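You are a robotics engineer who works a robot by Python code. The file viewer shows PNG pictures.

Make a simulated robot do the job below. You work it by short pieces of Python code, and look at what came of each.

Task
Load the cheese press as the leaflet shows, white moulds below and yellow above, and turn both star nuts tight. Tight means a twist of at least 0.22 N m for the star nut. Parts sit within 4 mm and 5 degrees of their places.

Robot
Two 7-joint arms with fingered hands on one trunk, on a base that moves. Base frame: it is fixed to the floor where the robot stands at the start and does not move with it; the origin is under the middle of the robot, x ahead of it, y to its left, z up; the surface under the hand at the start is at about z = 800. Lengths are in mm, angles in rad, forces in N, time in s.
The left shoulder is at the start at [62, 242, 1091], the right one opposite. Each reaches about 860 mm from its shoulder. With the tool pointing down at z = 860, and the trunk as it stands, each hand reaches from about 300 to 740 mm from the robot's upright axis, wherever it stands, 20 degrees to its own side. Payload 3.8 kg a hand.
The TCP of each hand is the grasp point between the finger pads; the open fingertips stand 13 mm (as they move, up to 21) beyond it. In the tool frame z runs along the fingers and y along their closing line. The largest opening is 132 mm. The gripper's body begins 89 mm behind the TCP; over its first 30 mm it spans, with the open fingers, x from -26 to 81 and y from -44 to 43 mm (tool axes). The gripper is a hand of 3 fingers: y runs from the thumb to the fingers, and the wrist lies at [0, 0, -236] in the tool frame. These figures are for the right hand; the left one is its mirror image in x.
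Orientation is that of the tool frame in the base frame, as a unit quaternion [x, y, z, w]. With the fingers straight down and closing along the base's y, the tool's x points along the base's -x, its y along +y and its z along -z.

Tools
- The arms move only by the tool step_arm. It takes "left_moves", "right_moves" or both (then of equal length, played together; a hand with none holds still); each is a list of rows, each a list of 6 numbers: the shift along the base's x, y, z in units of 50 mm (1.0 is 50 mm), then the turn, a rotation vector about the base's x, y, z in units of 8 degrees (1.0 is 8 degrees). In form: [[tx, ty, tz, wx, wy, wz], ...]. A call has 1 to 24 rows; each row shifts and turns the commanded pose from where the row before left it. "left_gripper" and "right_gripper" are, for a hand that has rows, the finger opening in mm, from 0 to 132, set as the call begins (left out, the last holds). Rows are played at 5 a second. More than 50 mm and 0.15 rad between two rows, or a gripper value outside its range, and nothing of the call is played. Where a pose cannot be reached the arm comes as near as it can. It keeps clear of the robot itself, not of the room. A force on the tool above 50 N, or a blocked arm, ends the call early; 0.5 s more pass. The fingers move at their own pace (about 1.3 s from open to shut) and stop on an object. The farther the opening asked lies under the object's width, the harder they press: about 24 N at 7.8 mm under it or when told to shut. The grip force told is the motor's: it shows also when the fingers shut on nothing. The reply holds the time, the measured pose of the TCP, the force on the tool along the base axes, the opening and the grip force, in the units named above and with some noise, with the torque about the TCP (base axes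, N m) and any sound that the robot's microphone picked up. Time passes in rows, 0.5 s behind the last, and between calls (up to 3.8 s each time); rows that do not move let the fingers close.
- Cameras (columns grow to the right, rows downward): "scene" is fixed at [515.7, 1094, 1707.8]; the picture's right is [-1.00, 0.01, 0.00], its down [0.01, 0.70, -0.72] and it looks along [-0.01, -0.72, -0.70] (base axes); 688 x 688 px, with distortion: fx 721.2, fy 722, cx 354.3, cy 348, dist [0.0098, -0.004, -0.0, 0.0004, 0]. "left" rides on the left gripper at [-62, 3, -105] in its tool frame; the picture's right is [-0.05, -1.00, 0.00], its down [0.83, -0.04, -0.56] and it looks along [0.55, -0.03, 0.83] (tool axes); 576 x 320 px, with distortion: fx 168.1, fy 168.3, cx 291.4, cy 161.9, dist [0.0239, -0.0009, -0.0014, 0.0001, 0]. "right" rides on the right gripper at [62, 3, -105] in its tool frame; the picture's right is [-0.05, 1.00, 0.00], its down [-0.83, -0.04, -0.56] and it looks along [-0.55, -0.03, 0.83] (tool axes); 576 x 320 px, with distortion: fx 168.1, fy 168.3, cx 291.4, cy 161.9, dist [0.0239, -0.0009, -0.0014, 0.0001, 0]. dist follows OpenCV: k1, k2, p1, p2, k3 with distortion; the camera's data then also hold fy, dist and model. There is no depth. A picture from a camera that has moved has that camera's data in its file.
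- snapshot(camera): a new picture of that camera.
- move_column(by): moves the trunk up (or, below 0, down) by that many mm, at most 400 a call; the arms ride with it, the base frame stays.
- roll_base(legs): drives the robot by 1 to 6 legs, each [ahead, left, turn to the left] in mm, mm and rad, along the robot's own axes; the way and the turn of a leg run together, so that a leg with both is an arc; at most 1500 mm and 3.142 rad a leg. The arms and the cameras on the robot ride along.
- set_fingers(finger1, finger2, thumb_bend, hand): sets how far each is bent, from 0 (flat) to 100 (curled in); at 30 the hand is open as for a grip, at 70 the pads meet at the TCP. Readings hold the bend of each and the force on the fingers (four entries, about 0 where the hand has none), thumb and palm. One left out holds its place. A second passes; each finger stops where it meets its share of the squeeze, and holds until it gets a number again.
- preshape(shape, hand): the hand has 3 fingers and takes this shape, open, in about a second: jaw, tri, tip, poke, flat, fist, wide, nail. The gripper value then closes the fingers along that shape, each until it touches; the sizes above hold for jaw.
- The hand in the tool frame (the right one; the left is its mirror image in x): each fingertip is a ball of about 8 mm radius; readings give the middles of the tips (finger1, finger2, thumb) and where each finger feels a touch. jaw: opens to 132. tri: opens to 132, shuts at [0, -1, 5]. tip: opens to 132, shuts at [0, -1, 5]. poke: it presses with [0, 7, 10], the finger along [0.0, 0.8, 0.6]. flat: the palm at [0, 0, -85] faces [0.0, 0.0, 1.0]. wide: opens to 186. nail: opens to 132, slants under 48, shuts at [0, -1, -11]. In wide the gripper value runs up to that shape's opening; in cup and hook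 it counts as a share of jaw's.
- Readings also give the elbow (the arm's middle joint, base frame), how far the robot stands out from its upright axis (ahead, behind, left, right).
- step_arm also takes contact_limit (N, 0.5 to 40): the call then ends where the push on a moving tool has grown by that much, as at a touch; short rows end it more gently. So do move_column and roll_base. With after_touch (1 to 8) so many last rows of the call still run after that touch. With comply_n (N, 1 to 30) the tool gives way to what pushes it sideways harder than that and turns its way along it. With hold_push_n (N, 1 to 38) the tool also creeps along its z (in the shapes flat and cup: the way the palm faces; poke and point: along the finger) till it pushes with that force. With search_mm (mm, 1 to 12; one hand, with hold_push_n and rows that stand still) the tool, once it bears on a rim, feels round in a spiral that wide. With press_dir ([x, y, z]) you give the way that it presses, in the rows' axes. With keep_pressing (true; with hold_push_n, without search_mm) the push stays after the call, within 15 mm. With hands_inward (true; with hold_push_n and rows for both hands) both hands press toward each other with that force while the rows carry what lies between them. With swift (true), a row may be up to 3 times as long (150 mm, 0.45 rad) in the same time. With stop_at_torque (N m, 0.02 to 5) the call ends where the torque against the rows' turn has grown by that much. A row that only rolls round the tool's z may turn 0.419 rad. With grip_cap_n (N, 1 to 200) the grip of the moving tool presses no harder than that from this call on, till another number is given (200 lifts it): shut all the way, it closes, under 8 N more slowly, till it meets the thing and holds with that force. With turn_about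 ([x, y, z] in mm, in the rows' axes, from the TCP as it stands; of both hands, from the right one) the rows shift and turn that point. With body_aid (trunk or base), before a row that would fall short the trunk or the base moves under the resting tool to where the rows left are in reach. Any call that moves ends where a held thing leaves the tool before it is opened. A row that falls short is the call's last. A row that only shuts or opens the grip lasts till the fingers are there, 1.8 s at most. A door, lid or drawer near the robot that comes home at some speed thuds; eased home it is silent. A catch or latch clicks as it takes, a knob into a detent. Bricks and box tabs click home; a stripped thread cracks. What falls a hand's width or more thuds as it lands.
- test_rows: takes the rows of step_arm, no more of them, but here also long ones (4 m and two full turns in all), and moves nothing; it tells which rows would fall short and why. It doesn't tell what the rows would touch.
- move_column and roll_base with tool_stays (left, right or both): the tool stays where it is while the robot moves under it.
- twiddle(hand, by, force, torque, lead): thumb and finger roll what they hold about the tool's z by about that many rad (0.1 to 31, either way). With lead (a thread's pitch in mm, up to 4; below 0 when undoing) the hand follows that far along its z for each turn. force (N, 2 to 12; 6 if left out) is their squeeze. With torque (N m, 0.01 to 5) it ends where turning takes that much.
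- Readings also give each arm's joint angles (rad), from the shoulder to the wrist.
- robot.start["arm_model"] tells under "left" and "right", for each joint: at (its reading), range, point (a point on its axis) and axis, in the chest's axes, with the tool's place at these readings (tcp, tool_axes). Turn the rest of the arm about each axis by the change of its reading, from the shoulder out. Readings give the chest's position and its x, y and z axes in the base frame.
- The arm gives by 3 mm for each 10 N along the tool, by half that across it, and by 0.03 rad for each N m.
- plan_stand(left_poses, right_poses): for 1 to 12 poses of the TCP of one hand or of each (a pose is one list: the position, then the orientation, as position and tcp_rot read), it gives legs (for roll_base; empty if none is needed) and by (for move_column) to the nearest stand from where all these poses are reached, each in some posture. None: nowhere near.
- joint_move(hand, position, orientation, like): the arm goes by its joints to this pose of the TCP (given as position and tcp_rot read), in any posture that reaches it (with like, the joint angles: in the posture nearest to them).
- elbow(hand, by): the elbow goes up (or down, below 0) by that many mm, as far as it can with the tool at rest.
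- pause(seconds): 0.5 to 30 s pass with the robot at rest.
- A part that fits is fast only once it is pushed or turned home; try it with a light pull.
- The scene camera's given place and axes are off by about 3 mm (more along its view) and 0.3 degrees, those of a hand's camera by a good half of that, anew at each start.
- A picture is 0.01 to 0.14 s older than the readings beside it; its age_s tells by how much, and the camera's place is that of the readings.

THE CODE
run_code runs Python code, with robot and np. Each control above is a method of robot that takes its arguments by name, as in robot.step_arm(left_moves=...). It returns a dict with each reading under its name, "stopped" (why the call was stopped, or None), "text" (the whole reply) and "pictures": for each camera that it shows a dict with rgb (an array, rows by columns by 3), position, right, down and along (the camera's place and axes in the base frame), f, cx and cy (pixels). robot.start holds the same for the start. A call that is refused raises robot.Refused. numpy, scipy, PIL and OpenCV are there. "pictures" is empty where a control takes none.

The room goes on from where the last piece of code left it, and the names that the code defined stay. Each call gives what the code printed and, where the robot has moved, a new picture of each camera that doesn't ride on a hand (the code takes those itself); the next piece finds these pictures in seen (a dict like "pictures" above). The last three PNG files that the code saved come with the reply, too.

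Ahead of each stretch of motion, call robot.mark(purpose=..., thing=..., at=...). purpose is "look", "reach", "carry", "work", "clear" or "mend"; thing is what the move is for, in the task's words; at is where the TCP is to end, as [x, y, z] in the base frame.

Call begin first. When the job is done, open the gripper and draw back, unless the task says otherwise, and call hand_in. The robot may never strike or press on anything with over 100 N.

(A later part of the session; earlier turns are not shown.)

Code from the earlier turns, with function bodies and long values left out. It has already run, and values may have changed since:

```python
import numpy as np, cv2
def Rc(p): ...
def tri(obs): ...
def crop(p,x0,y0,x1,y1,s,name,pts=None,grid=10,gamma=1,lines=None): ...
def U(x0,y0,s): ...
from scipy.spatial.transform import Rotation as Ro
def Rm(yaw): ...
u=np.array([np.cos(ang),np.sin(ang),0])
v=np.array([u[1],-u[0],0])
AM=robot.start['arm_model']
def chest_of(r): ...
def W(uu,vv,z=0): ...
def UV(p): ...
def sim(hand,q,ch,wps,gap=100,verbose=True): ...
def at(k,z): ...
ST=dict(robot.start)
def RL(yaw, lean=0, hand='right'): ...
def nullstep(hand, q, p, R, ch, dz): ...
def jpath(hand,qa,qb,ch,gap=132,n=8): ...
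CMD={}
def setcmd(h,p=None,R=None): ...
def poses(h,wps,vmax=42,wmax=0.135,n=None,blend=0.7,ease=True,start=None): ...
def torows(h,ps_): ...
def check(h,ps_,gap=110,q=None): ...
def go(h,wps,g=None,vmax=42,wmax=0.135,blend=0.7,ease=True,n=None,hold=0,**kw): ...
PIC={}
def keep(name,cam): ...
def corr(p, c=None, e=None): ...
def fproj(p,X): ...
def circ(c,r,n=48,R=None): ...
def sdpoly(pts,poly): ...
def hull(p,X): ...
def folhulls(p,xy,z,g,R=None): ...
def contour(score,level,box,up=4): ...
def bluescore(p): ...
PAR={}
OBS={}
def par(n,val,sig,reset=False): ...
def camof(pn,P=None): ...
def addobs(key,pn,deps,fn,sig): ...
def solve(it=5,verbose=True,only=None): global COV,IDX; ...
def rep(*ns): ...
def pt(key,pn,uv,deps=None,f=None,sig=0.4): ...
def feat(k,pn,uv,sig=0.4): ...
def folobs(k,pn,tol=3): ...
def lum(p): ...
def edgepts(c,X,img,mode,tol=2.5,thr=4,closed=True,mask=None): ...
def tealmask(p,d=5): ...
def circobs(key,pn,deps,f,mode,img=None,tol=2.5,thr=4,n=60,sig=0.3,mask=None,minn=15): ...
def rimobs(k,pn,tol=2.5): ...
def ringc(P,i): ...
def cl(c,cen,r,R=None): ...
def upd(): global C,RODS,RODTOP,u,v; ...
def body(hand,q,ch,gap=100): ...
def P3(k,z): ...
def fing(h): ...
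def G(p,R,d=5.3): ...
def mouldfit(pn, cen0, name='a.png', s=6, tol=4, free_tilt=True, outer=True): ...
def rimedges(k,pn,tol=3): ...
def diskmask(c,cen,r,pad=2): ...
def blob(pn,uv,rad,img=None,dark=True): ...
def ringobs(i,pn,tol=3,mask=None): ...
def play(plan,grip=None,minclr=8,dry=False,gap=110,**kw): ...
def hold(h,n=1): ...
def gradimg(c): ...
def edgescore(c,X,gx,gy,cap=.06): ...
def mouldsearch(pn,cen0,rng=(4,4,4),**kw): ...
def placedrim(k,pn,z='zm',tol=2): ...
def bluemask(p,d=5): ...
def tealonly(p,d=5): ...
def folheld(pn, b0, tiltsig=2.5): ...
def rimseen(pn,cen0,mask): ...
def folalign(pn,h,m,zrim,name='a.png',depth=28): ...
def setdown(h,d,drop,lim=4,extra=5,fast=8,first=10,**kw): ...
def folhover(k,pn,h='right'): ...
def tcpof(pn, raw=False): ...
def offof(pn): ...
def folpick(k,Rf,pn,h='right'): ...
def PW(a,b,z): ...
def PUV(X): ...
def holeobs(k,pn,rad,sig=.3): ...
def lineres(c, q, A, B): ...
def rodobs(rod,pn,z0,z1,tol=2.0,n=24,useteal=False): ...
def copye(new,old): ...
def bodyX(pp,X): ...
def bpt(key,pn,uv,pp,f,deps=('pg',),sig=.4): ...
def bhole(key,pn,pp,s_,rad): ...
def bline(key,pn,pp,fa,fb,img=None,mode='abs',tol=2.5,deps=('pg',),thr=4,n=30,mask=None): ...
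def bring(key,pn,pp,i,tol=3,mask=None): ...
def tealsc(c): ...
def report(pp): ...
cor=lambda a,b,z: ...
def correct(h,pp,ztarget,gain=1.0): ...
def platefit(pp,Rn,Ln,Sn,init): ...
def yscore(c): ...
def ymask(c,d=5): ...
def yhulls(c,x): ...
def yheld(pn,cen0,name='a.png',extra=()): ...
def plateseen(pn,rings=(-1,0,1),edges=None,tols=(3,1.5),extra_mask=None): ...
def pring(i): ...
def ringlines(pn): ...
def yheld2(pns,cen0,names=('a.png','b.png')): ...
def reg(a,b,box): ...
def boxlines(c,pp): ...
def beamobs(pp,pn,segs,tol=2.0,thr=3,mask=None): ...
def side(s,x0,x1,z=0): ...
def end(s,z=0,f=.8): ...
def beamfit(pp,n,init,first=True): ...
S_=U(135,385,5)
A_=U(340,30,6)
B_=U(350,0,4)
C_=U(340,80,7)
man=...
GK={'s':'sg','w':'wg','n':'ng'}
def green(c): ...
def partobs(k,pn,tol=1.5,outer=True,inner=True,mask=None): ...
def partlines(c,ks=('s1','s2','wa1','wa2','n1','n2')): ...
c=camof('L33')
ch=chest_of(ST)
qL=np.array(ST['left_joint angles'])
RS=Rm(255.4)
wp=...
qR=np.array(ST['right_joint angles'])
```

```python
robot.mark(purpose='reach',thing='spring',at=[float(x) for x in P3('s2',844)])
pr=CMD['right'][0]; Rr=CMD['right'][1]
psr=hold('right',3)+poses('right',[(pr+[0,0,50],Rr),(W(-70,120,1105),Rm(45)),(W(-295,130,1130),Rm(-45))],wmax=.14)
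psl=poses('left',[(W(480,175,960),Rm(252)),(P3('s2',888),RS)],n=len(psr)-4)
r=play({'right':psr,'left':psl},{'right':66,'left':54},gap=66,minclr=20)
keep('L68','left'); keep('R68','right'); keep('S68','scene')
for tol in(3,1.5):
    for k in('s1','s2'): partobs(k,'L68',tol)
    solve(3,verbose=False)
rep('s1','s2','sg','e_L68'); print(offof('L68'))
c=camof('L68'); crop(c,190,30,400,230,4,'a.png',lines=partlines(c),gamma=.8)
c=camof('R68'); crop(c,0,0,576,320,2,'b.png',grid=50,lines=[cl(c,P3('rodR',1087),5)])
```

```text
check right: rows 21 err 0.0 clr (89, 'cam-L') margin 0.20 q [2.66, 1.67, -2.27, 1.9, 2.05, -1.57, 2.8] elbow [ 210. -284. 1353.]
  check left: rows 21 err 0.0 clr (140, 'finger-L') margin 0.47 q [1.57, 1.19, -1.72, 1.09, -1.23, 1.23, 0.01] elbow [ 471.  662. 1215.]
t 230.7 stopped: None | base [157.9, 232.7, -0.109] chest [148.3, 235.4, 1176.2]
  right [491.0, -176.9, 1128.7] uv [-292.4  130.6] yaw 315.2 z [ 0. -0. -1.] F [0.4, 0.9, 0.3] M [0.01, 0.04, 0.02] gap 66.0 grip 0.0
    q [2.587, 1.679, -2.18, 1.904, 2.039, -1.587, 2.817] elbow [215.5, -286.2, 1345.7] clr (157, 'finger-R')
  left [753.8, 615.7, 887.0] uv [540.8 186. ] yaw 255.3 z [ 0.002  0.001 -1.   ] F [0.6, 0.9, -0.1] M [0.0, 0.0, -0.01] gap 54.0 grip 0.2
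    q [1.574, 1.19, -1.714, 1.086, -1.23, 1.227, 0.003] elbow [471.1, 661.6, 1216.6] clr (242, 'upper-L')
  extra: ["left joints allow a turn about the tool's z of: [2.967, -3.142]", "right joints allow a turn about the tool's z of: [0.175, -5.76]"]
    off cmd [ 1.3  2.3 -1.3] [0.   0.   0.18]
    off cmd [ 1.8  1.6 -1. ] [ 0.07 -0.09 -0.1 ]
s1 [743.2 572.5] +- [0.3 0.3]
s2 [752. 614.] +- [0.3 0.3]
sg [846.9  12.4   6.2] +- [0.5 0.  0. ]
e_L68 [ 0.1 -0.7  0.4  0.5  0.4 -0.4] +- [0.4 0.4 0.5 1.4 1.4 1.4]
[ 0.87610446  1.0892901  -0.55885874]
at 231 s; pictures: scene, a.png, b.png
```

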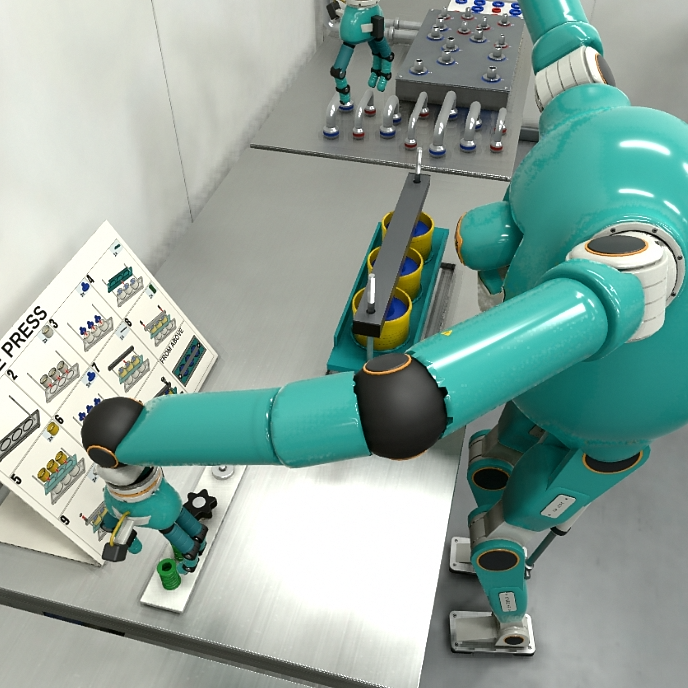

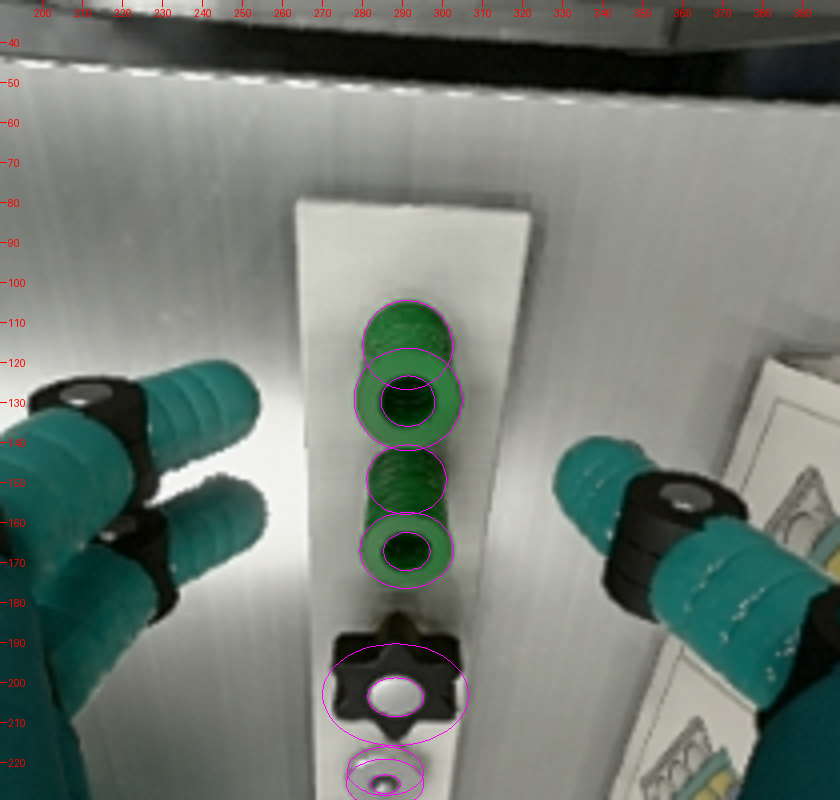

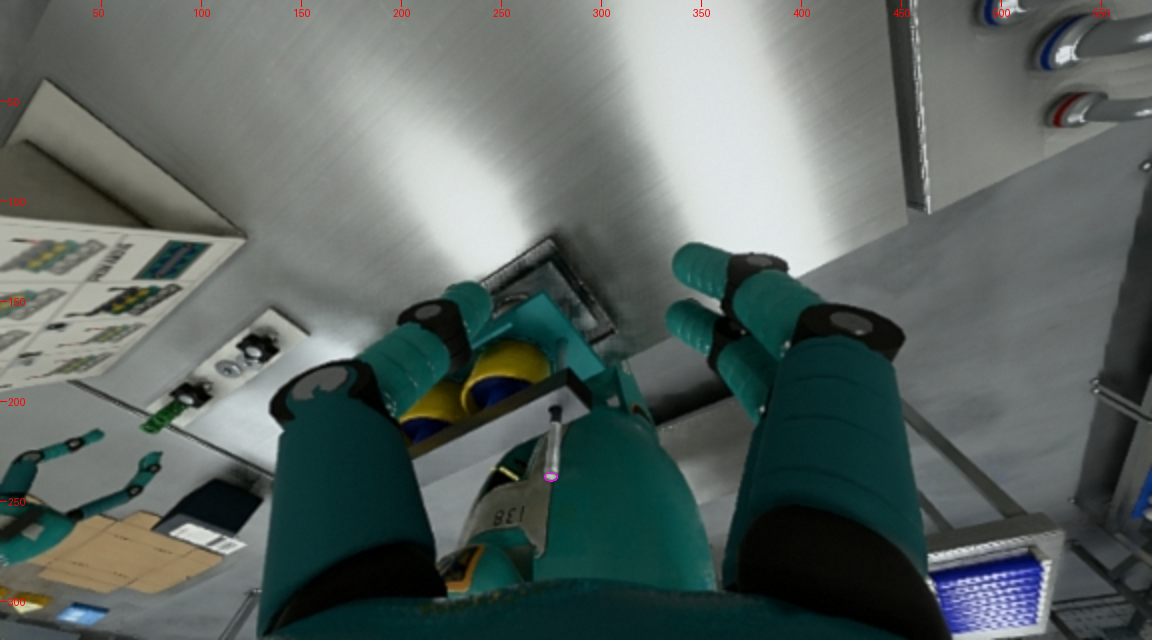

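```python
o=offof('L68')
pS=P3('s2',843.5)+1.3*v-0.8*o
go('left',[(pS,RS)],vmax=16,gap=54)
r=go('left',[(CMD['left'][0],None)],g=10,n=1,grip_cap_n=8,gap=40); fing('left'); print(r.get('left_touch'))
keep('L69','left'); c=camof('L69'); crop(c,230,90,350,210,7,'a.png',lines=partlines(c,('s2',)),gamma=.8)
```

```text
check left: rows 5 err 0.0 clr (236, 'upper-L') margin 0.79 q [1.5, 1.14, -1.72, 1.05, -1.23, 1.15, 0.0] elbow [ 479.  656. 1192.]
t 232.2 stopped: None | base [157.9, 232.7, -0.109] chest [148.3, 235.3, 1176.3]
  left [753.4, 614.3, 843.5] uv [539.3 185.9] yaw 255.3 z [ 0.002  0.001 -1.   ] F [0.3, -0.7, -0.5] M [0.0, -0.01, -0.03] gap 54.0 grip 0.0
    q [1.497, 1.138, -1.712, 1.042, -1.236, 1.157, -0.005] elbow [479.8, 657.9, 1189.4] clr (236, 'upper-L')
  extra: ["left joints allow a turn about the tool's z of: [2.967, -3.142]"]
    off cmd [ 0.8  1.5 -0.4] [ 0.07 -0.09 -0.1 ]
  check left: rows 1 err 0.0 clr (236, 'upper-L') margin 0.85 q [1.5, 1.14, -1.71, 1.05, -1.24, 1.16, 0.0] elbow [ 478.  656. 1191.]
t 233.7 stopped: None | base [157.9, 232.7, -0.109] chest [148.3, 235.4, 1176.2]
  left [753.5, 614.4, 843.4] uv [539.4 186. ] yaw 255.3 z [ 0.002  0.001 -1.   ] F [0.2, -0.6, -0.3] M [-0.02, -0.02, 0.0] gap 18.7 grip 5.5
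    q [1.497, 1.138, -1.712, 1.042, -1.236, 1.157, -0.007] elbow [479.8, 657.9, 1189.4] clr (236, 'upper-L')
  extra: ['left_mean force: [-0.09, -0.12, 0.23]', 'left_touch: [[-8.6, 11.6, 5.3], [8.4, 10.5, 4.7], [-1.1, -10.3, 3.7]]', 'right_mean force: [-0.07, 0.1, -0.19]', "left joints allow a turn about the tool's z of: [2.967, -3.142]"]
    off cmd [ 0.9  1.6 -0.5] [ 0.07 -0.09 -0.1 ]
   tips [[-11.1, 16.3, 5.0], [12.0, 17.5, 5.2], [-0.3, -16.2, 3.3]] forces [3.4, 2.8, 0.0, 0.1, 6.3, 0.1] bend [64.0, 65.0, 65.0]
[[-8.6, 11.6, 5.3], [8.4, 10.5, 4.7], [-1.1, -10.3, 3.7]]
at 234 s; pictures: scene, a.png
```

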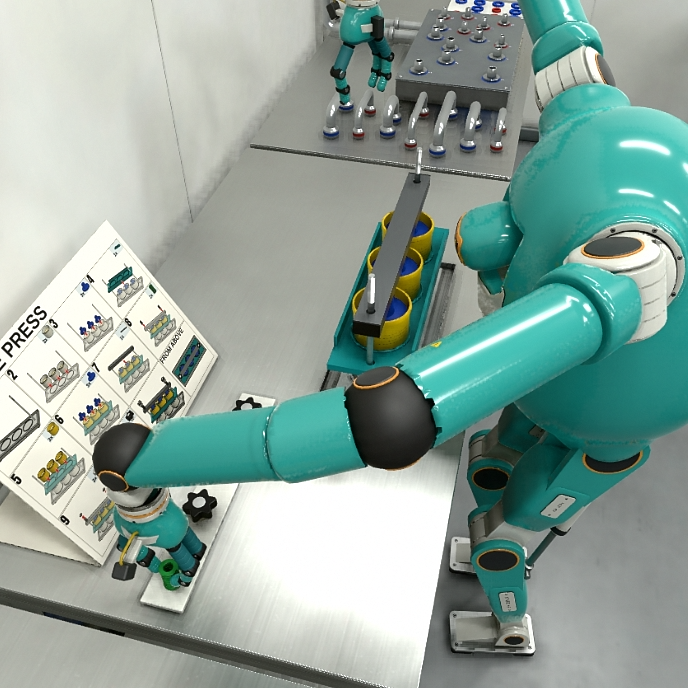

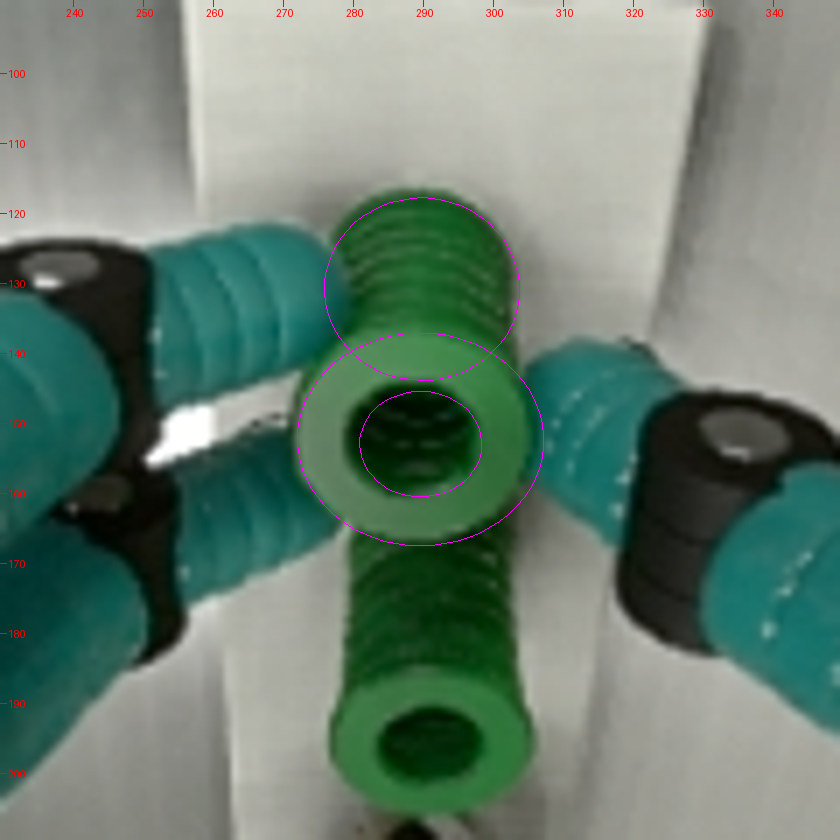

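```python
RR=Rm(235); ty=RR.apply([0,1,0])
robot.mark(purpose='carry',thing='spring',at=[float(x) for x in P3('rodR',1058)])
pH=P3('rodR',1131)-1.6*ty
go('left',[(pS+[0,0,55],RS),(W(470,170,1010),RS),(W(290,125,1130),Rm(250)),(W(-40,65,1155),Rm(240)),(pH+[0,0,20],RR),(pH,RR)],gap=30,minclr=8,vmax=46,blend=.6,hold=1); fing('left')
keep('L70','left'); keep('R70','right'); keep('S70','scene')
crop(PIC['L70'],230,70,350,210,7,'a.png',gamma=.8); crop(PIC['R70'],230,190,320,300,9,'b.png',gamma=.8); crop(PIC['S70'],380,100,460,190,10,'c.png')
```

```text
check left: rows 23 err 0.0 clr (26, 'finger-R') margin 0.42 q [2.46, 0.04, -1.39, 1.13, -0.91, 1.52, 1.09] elbow [ 409.  263. 1366.]
t 238.6 stopped: None | base [157.9, 232.8, -0.109] chest [145.8, 234.9, 1177.8]
  left [394.4, -35.4, 1131.3] uv [-179.7    1.6] yaw 235.2 z [-0.001 -0.003 -1.   ] F [0.6, 0.1, -0.6] M [0.0, 0.01, 0.0] gap 18.0 grip 7.8
    q [2.443, 0.042, -1.398, 1.138, -0.916, 1.51, 1.084] elbow [408.8, 262.7, 1367.3] clr (23, 'finger-R')
  extra: ['left_touch: [[-9.1, 11.1, 5.1], [8.1, 10.6, 4.1], [-0.9, -10.0, 4.6]]', "left joints allow a turn about the tool's z of: [4.189, -2.443]"]
    off cmd [0.2 0.2 0.3] [-0.15  0.05  0.18]
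   tips [[-11.1, 16.3, 5.0], [12.0, 17.5, 5.2], [-0.3, -16.2, 3.3]] forces [3.6, 2.6, 0.1, 0.0, 6.2, 0.1] bend [64.0, 65.0, 65.0]
at 239 s; pictures: scene, a.png, b.png, c.png
```

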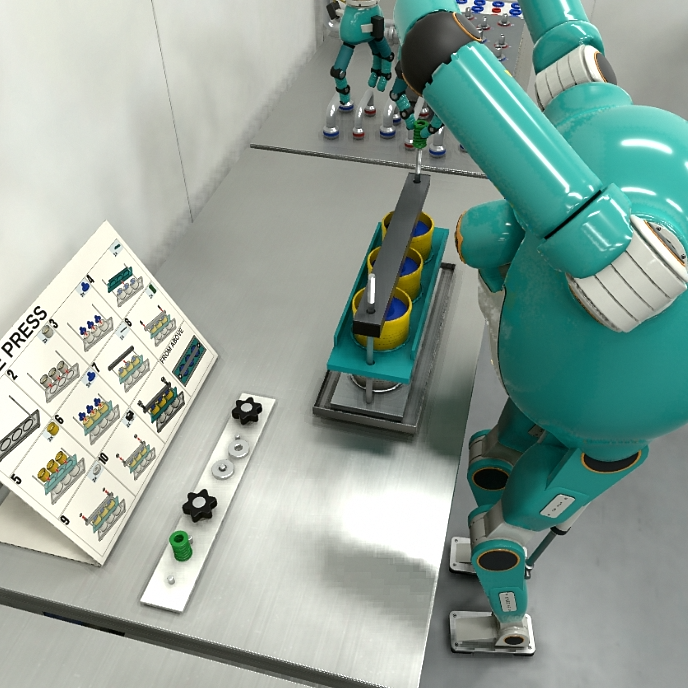

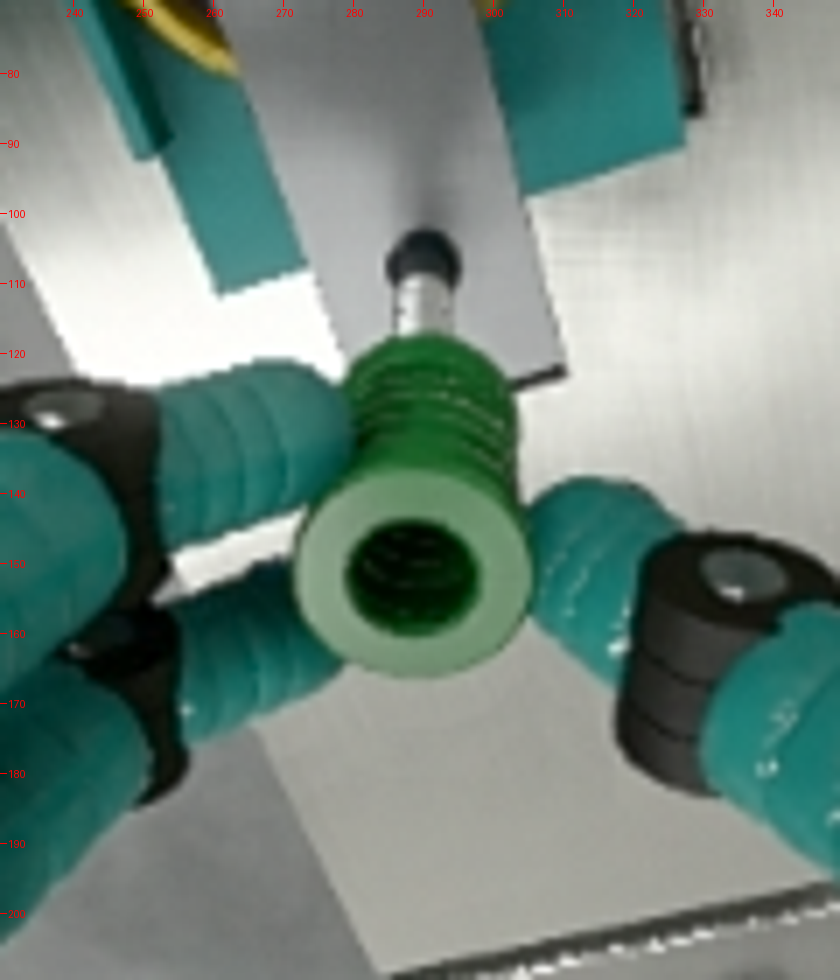

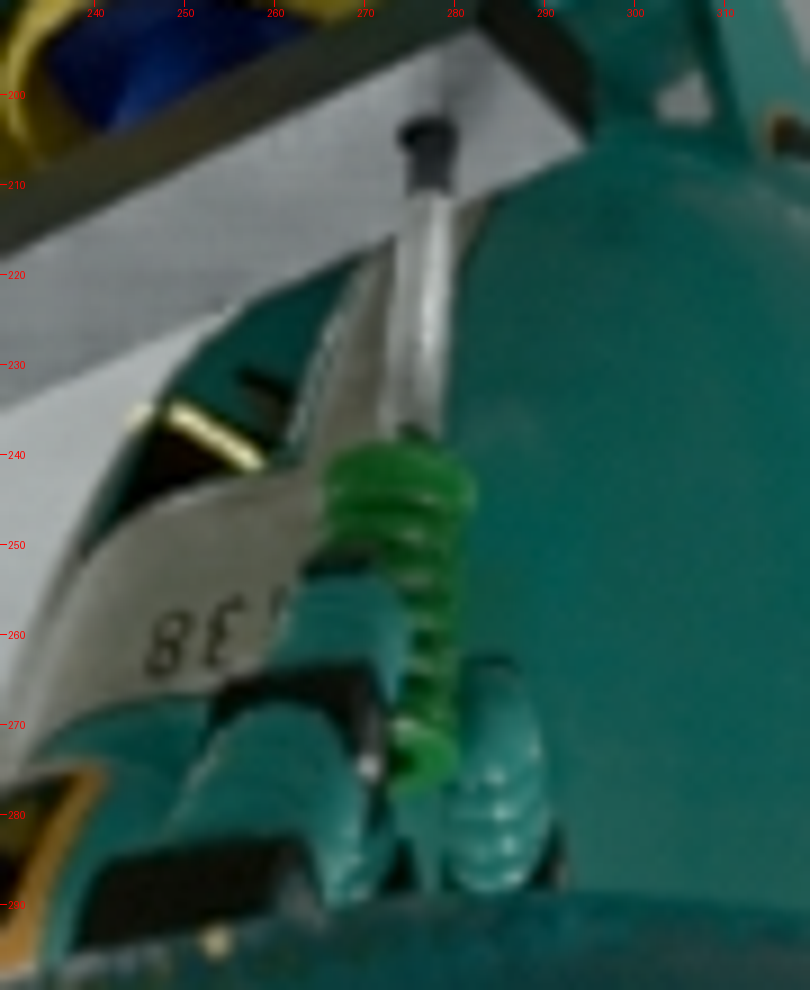

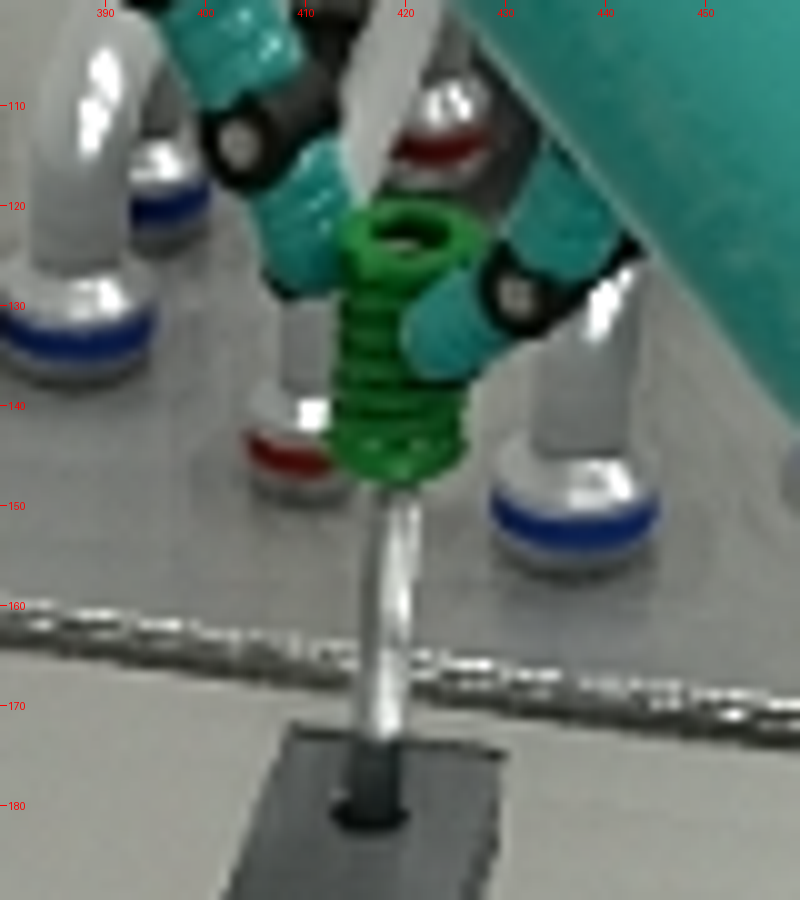

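```python
def greenness(c): a=c['rgb'].astype(float); return 100*(a[...,1]-np.maximum(a[...,0],a[...,2]))/(a.sum(2)/3+25)
def axR(t): return Ro.from_rotvec(np.r_[-t[1],t[0],0]/1000).as_matrix()   # tilt t (mrad): the top leans toward (tx,ty)
def cylcirc(p,h,r,n=60): return circ(p[:3]+axR(p[3:5])@[0,0,h],r,n,axR(p[3:5]))
def cylobs(key,pn,pp,h,r,mode,img=None,tol=2,thr=6,mask=None,sel=None,n=72,deps=(),sig=.3):
    c=camof(pn); H=(lambda P:h) if np.isscalar(h) else h; Rr=(lambda P:r) if np.isscalar(r) else r
    X=cylcirc(PAR[pp],H(PAR),Rr(PAR),n); q=edgepts(c,X,lum(c) if img is None else img,mode,tol,thr,mask=mask)
    if sel is not None and len(q): q=q[sel(q,fproj(c,X).mean(0),c)]
    if len(q)<6: OBS.pop((key,pn),None); return np.zeros((0,2))
    addobs(key,pn,[pp,*deps],lambda c,P:sdpoly(q,fproj(c,cylcirc(P[pp],H(P),Rr(P),72))),sig); return q
def lowside(pp,cosmin=.15):
    def f(q,m,c):
        d=fproj(c,PAR[pp][:3]-[0,0,5])[0]-fproj(c,PAR[pp][:3])[0]; d/=np.linalg.norm(d); e=q-m; return (e@d)/np.linalg.norm(e,axis=1)>cosmin
    return f
def rodreport(pp,rod):
    p=PAR[pp]; d=np.r_[p[:2]-PAR[rod],0]; print('bottom',p[:3].round(1),'off u,v',(d@u).round(2),(d@v).round(2),'tilt deg u,v',np.degrees([np.r_[p[3:5],0]@u/1000,np.r_[p[3:5],0]@v/1000]).round(1)); rep(pp); return d
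def sprfit(pp,n,rod,views='LRS',z=None):
    gp=np.array(ST['left_position'])+CMD['left'][1].apply([0,1.6,34.5]); par(pp,np.r_[gp,0,0],[2,2,2,40,40],reset=True); Q={}
    for vw in views: rodobs(rod,vw+str(n),1028,1062 if vw=='L' else 1082)
    for tol in(3,2,1.3):
        for vw in views:
            pn=vw+str(n); c=camof(pn); g=greenness(c); q=[cylobs(pp+'b',pn,pp,.8,12.4,'down',g,tol,8,sel=lowside(pp))]
            if vw=='L': q+=[cylobs(pp+'t',pn,pp,38,12.4,'abs',None,tol,8),cylobs(pp+'i',pn,pp,38,6.15,'up',None,tol,8)]
            Q[vw]=np.vstack(q)
        solve(3,verbose=False)
    d=rodreport(pp,rod)
    for vw,f in zip(views,'abc'):
        c=camof(vw+str(n)); L=[fproj(c,cylcirc(PAR[pp],h_,r_)) for h_,r_ in((0,12.4),(38,12.4),(38,6.15))]+[cl(c,P3(rod,z_),5) for z_ in(1023,1087)]
        A=np.vstack(L); b=np.r_[np.maximum(A.min(0)-10,0),A.max(0)+10].astype(int); crop(c,*b,9,f+'.png',lines=L,pts=Q[vw],gamma=.8)
    return d
rodobs('rodR','S68',1030,1084); rodobs('rodL','S68',1030,1084); rodobs('rodR','R68',1028,1084); rodobs('rodL','S70',1030,1084)
d=sprfit('sp1',70,'rodR'); rep('rodR','rodL')
```

```text
rodR S68 23 off -0.1 sd 0.42
rodL S68 24 off -0.2 sd 0.23
rodR R68 24 off -0.1 sd 0.2
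rodL S70 23 off -0.2 sd 0.2
rodR L70 24 off 1.0 sd 0.56
rodR R70 24 off -0.35 sd 0.19
rodR S70 23 off -0.1 sd 0.45
bottom [ 393.2  -34.2 1094.9] off u,v 0.72 0.23 tilt deg u,v [ 0.8 -0. ]
sp1 [ 393.2  -34.2 1094.9    2.9   14.4] +- [0.3 0.4 0.6 6.1 5.9]
rodR [392.8 -34.8] +- [0.2 0.3]
rodL [483.1 312.7] +- [0.2 0.3]
at 239 s; pictures: a.png, b.png, c.png
```

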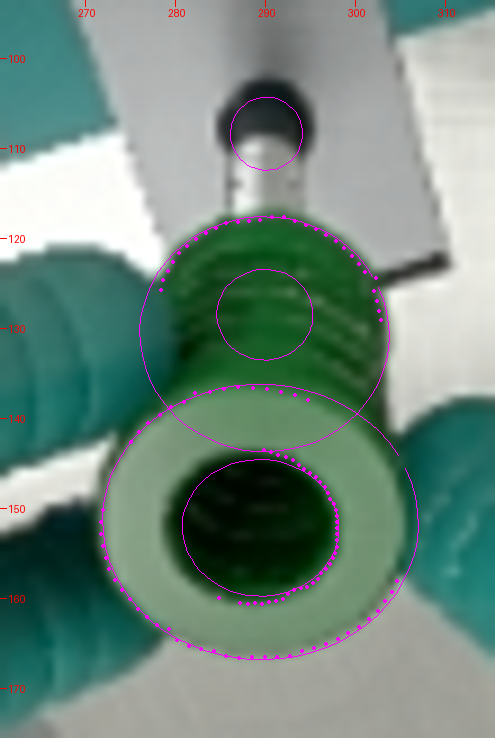

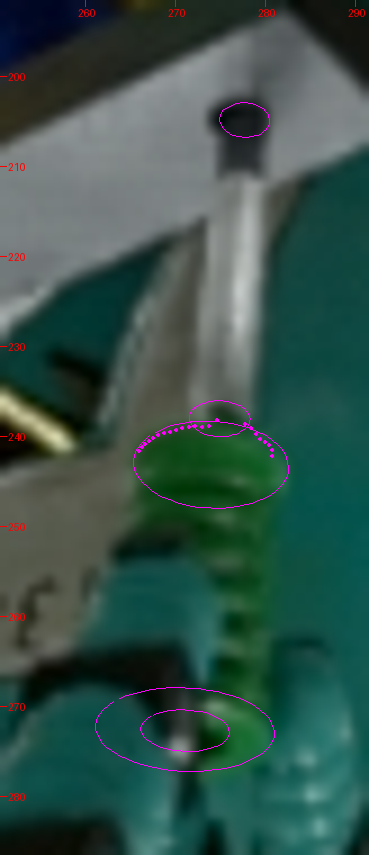

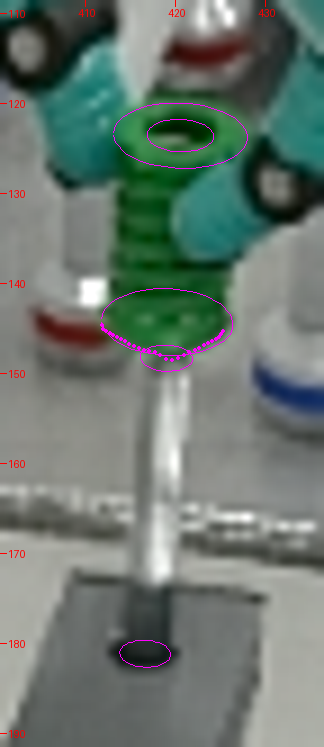

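```python
r=setdown('left',-0.8*d,72,lim=3,first=5,fast=7,extra=4,gap=30,minclr=-99)
keep('L71','left'); keep('R71','right')
crop(PIC['L71'],230,70,350,210,6,'a.png',gamma=.8); crop(PIC['R71'],230,180,320,280,9,'b.png',gamma=.8)
```

```text
check left: rows 13 err 0.0 clr (8, 'finger-R') margin 0.40 q [2.35, 0.0, -1.48, 1.25, -0.99, 1.36, 1.14] elbow [ 423.  258. 1338.]
t 241.2 stopped: stopped in row 8 (left hand): the force on the tool changed by as much as was asked; the commanded pose now lies on the row's line, as far along as the tool got | base [157.9, 232.7, -0.109] chest [145.9, 234.6, 1177.8]
  left [394.0, -35.3, 1091.2] uv [-179.7    1.2] yaw 235.2 z [-0.001 -0.003 -1.   ] F [0.3, -1.6, -1.4] M [-0.01, 0.02, -0.02] gap 17.9 grip 7.8
    q [2.395, 0.028, -1.438, 1.215, -0.955, 1.424, 1.124] elbow [419.1, 263.2, 1354.3] clr (2, 'finger-R')
  extra: ['left_touch: [[-8.7, 10.5, 4.9], [8.9, 11.0, 5.6], [-0.8, -10.4, 3.9]]', "left joints allow a turn about the tool's z of: [4.189, -2.443]", "stopped in row 8 (left hand): the force on the tool changed by as much as was asked; the commanded pose now lies on the row's line, as far along as the tool got"]
    off cmd [0.1 0.8 0. ] [-0.15  0.05  0.18]
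at 241 s; pictures: scene, a.png, b.png
```

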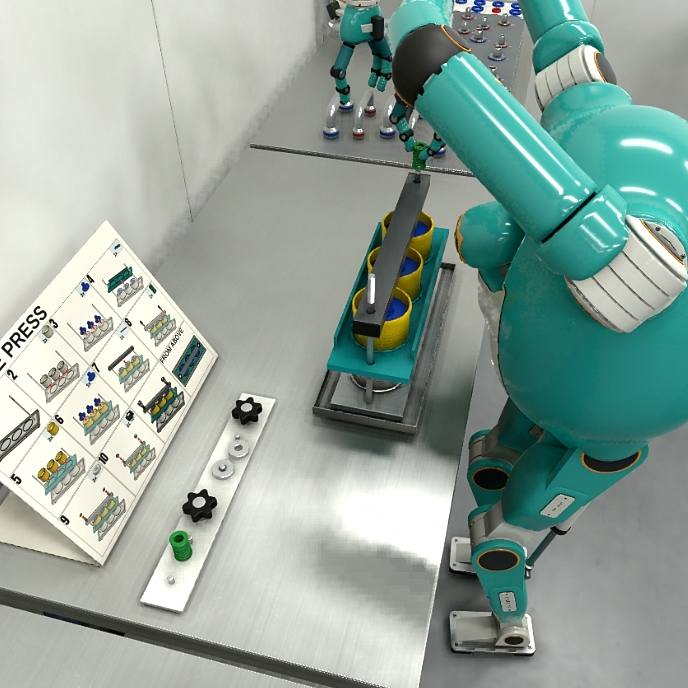

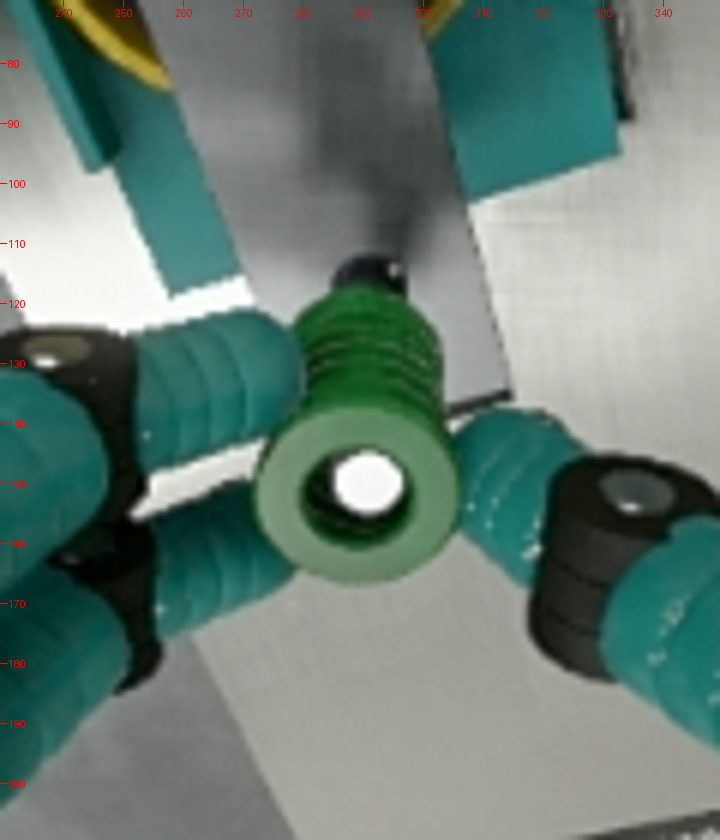

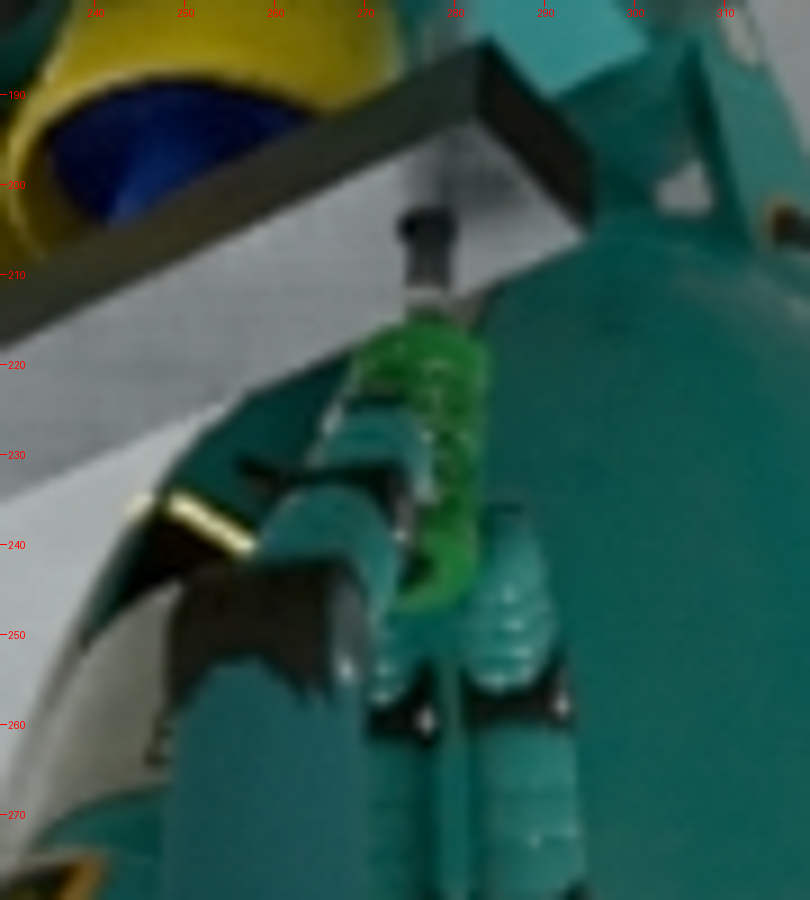

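```python
p_=CMD['left'][0]+[0.5,-1.2,0]
ps=[(p_+[0,0,.5],RR)]+poses('left',[(p_-[0,0,36],RR)],vmax=6,start=(p_+[0,0,.5],RR))
r=play({'left':ps},gap=30,minclr=-99,contact_limit=4)
keep('L72','left'); keep('R72','right')
crop(PIC['L72'],230,70,350,210,6,'a.png',gamma=.8); crop(PIC['R72'],230,180,320,280,9,'b.png',gamma=.8)
```

```text
check left: rows 9 err 0.0 clr (7, 'finger-R') margin 0.40 q [2.35, -0.0, -1.48, 1.24, -0.99, 1.36, 1.14] elbow [ 423.  257. 1337.]
t 243.7 stopped: stopped in row 9 (left hand): the force on the tool changed by as much as was asked; the commanded pose now lies on the row's line, as far along as the tool got | base [157.9, 232.7, -0.109] chest [145.8, 234.8, 1177.8]
  left [394.8, -35.5, 1058.0] uv [-179.7    2. ] yaw 235.2 z [-0.001 -0.003 -1.   ] F [0.9, -1.0, 0.7] M [0.02, 0.03, -0.02] gap 17.8 grip 7.9
    q [2.354, 0.009, -1.473, 1.248, -0.988, 1.368, 1.143] elbow [422.8, 260.2, 1341.3] clr (3, 'finger-R')
  extra: ['left_touch: [[-8.9, 12.0, 5.5], [8.6, 11.1, 4.9], [-1.1, -10.4, 3.6]]', "left joints allow a turn about the tool's z of: [4.189, -2.443]", "stopped in row 9 (left hand): the force on the tool changed by as much as was asked; the commanded pose now lies on the row's line, as far along as the tool got"]
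    off cmd [0.4 1.8 0. ] [-0.15  0.05  0.18]
at 244 s; pictures: scene, a.png, b.png
```

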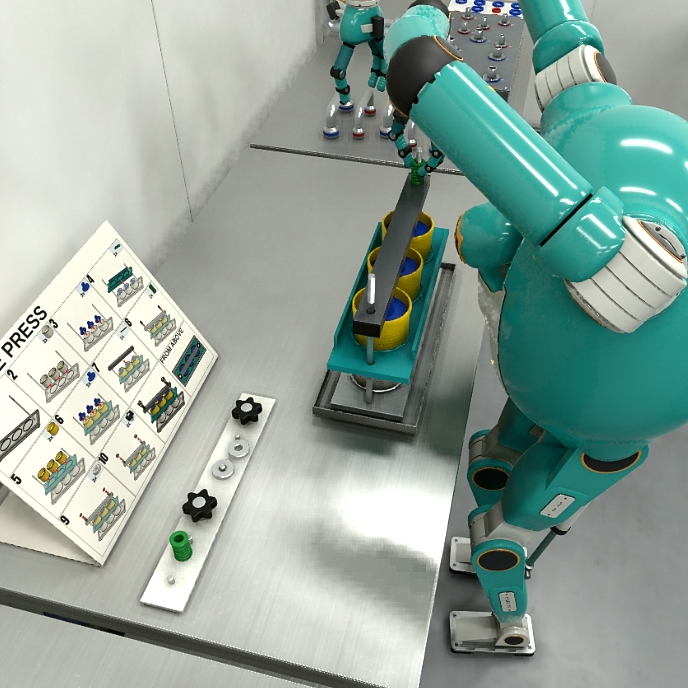

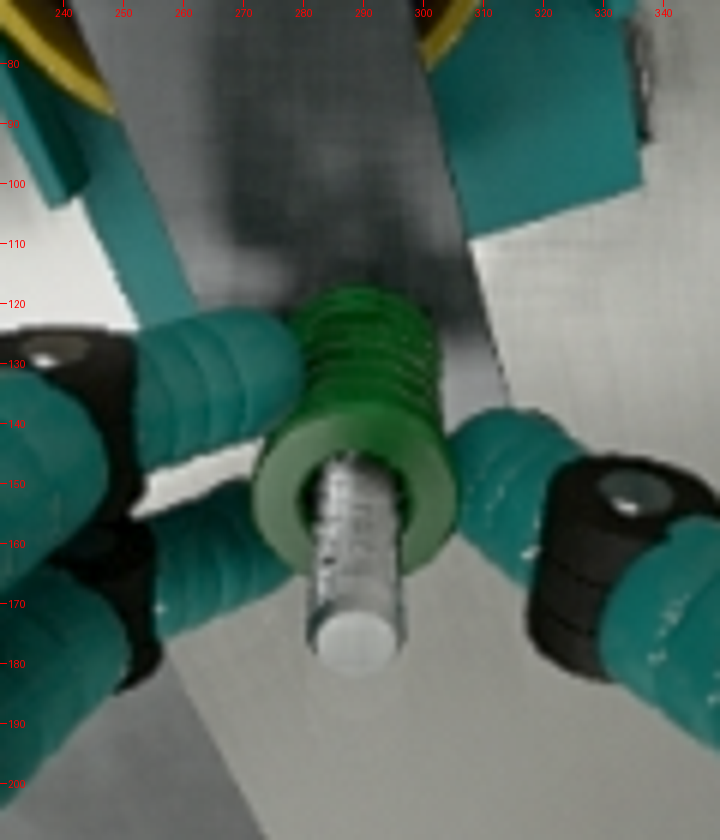

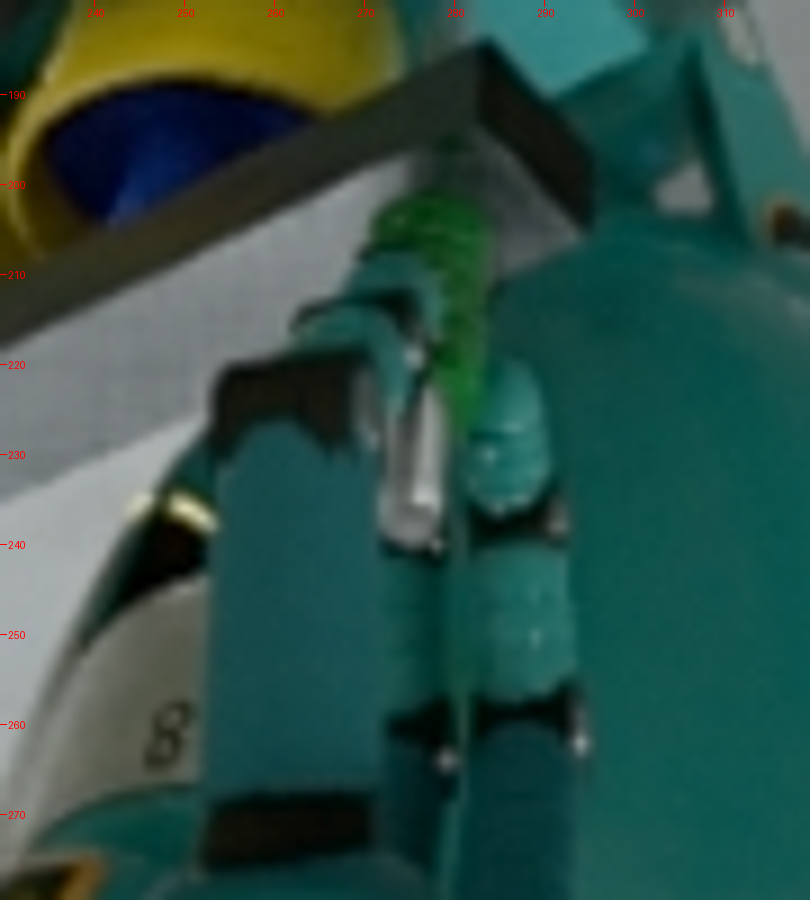

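```python
robot.mark(purpose='clear',thing='spring on right rod',at=[float(x) for x in CMD['left'][0]+[0,0,65]])
pU=CMD['left'][0]+[0,0,62]
play({'left':hold('left',2)+poses('left',[(pU,RR)],vmax=28)},{'left':52},gap=52,minclr=-99)
keep('L73','left'); keep('R73','right')
robot.mark(purpose='reach',thing='spring',at=[float(x) for x in P3('s1',844)])
go('left',[(W(-90,60,1135),Rm(238)),(W(220,135,1100),Rm(250)),(W(460,180,950),RS),(P3('s1',886),RS)],gap=52,minclr=10,vmax=46)
keep('L74','left')
for tol in(3,1.5):
    for k in('s1','n2','wa2','wa1'): partobs(k,'L74',tol)
    solve(3,verbose=False)
rep('s1','sg','n2','ng','e_L74'); print(offof('L74'))
c=camof('L74'); crop(c,230,80,350,260,5,'a.png',lines=partlines(c,('s1','n2','wa2','wa1','n1')),gamma=.8); crop(PIC['L73'],230,70,350,210,6,'b.png',gamma=.8); crop(PIC['R73'],230,180,320,280,9,'c.png',gamma=.8)
```

```text
check left: rows 6 err 0.0 clr (17, 'finger-R') margin 0.40 q [2.43, 0.03, -1.4, 1.15, -0.93, 1.49, 1.09] elbow [ 410.  261. 1362.]
t 246.3 stopped: None | base [157.9, 232.7, -0.109] chest [145.8, 234.8, 1177.8]
  left [395.5, -34.5, 1121.2] uv [-178.6    2.4] yaw 235.2 z [ 0.    -0.004 -1.   ] F [-0.1, -0.6, 0.7] M [0.0, -0.01, -0.01] gap 52.1 grip 0.1
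    q [2.428, 0.042, -1.401, 1.161, -0.93, 1.491, 1.096] elbow [413.7, 261.7, 1362.3] clr (27, 'finger-R')
  extra: ["left joints allow a turn about the tool's z of: [4.189, -2.443]"]
    off cmd [1.1 2.8 1.2] [-0.26 -0.    0.18]
  check left: rows 19 err 0.0 clr (23, 'finger-R') margin 0.50 q [1.6, 1.17, -1.74, 1.2, -1.26, 1.2, 0.14] elbow [ 474.  656. 1222.]
t 250.5 stopped: None | base [157.9, 232.7, -0.109] chest [147.2, 235.0, 1175.6]
  left [743.9, 575.6, 890.2] uv [499.5 186.5] yaw 255.4 z [-0.004 -0.001 -1.   ] F [0.3, 0.2, -0.8] M [-0.06, -0.01, 0.0] gap 52.1 grip 0.1
    q [1.599, 1.18, -1.717, 1.206, -1.264, 1.215, 0.14] elbow [472.8, 659.7, 1218.3] clr (241, 'upper-L')
  extra: ["left joints allow a turn about the tool's z of: [3.142, -3.142]"]
    off cmd [0.5 3.1 4.2] [-0.05  0.25 -0.03]
s1 [743.4 572.6] +- [0.3 0.3]
sg [847.   12.4   6.2] +- [0.5 0.  0. ]
n2 [727.  509.5] +- [0.3 0.3]
ng [838.3   9.1] +- [0.6 0.1]
e_L74 [-0.1  0.5  0.5 -0.3  0.4 -0.5] +- [0.3 0.3 0.5 1.2 1.3 1.3]
[-0.53149346  1.69263931  3.50377592]
at 250 s; pictures: scene, a.png, b.png, c.png
```

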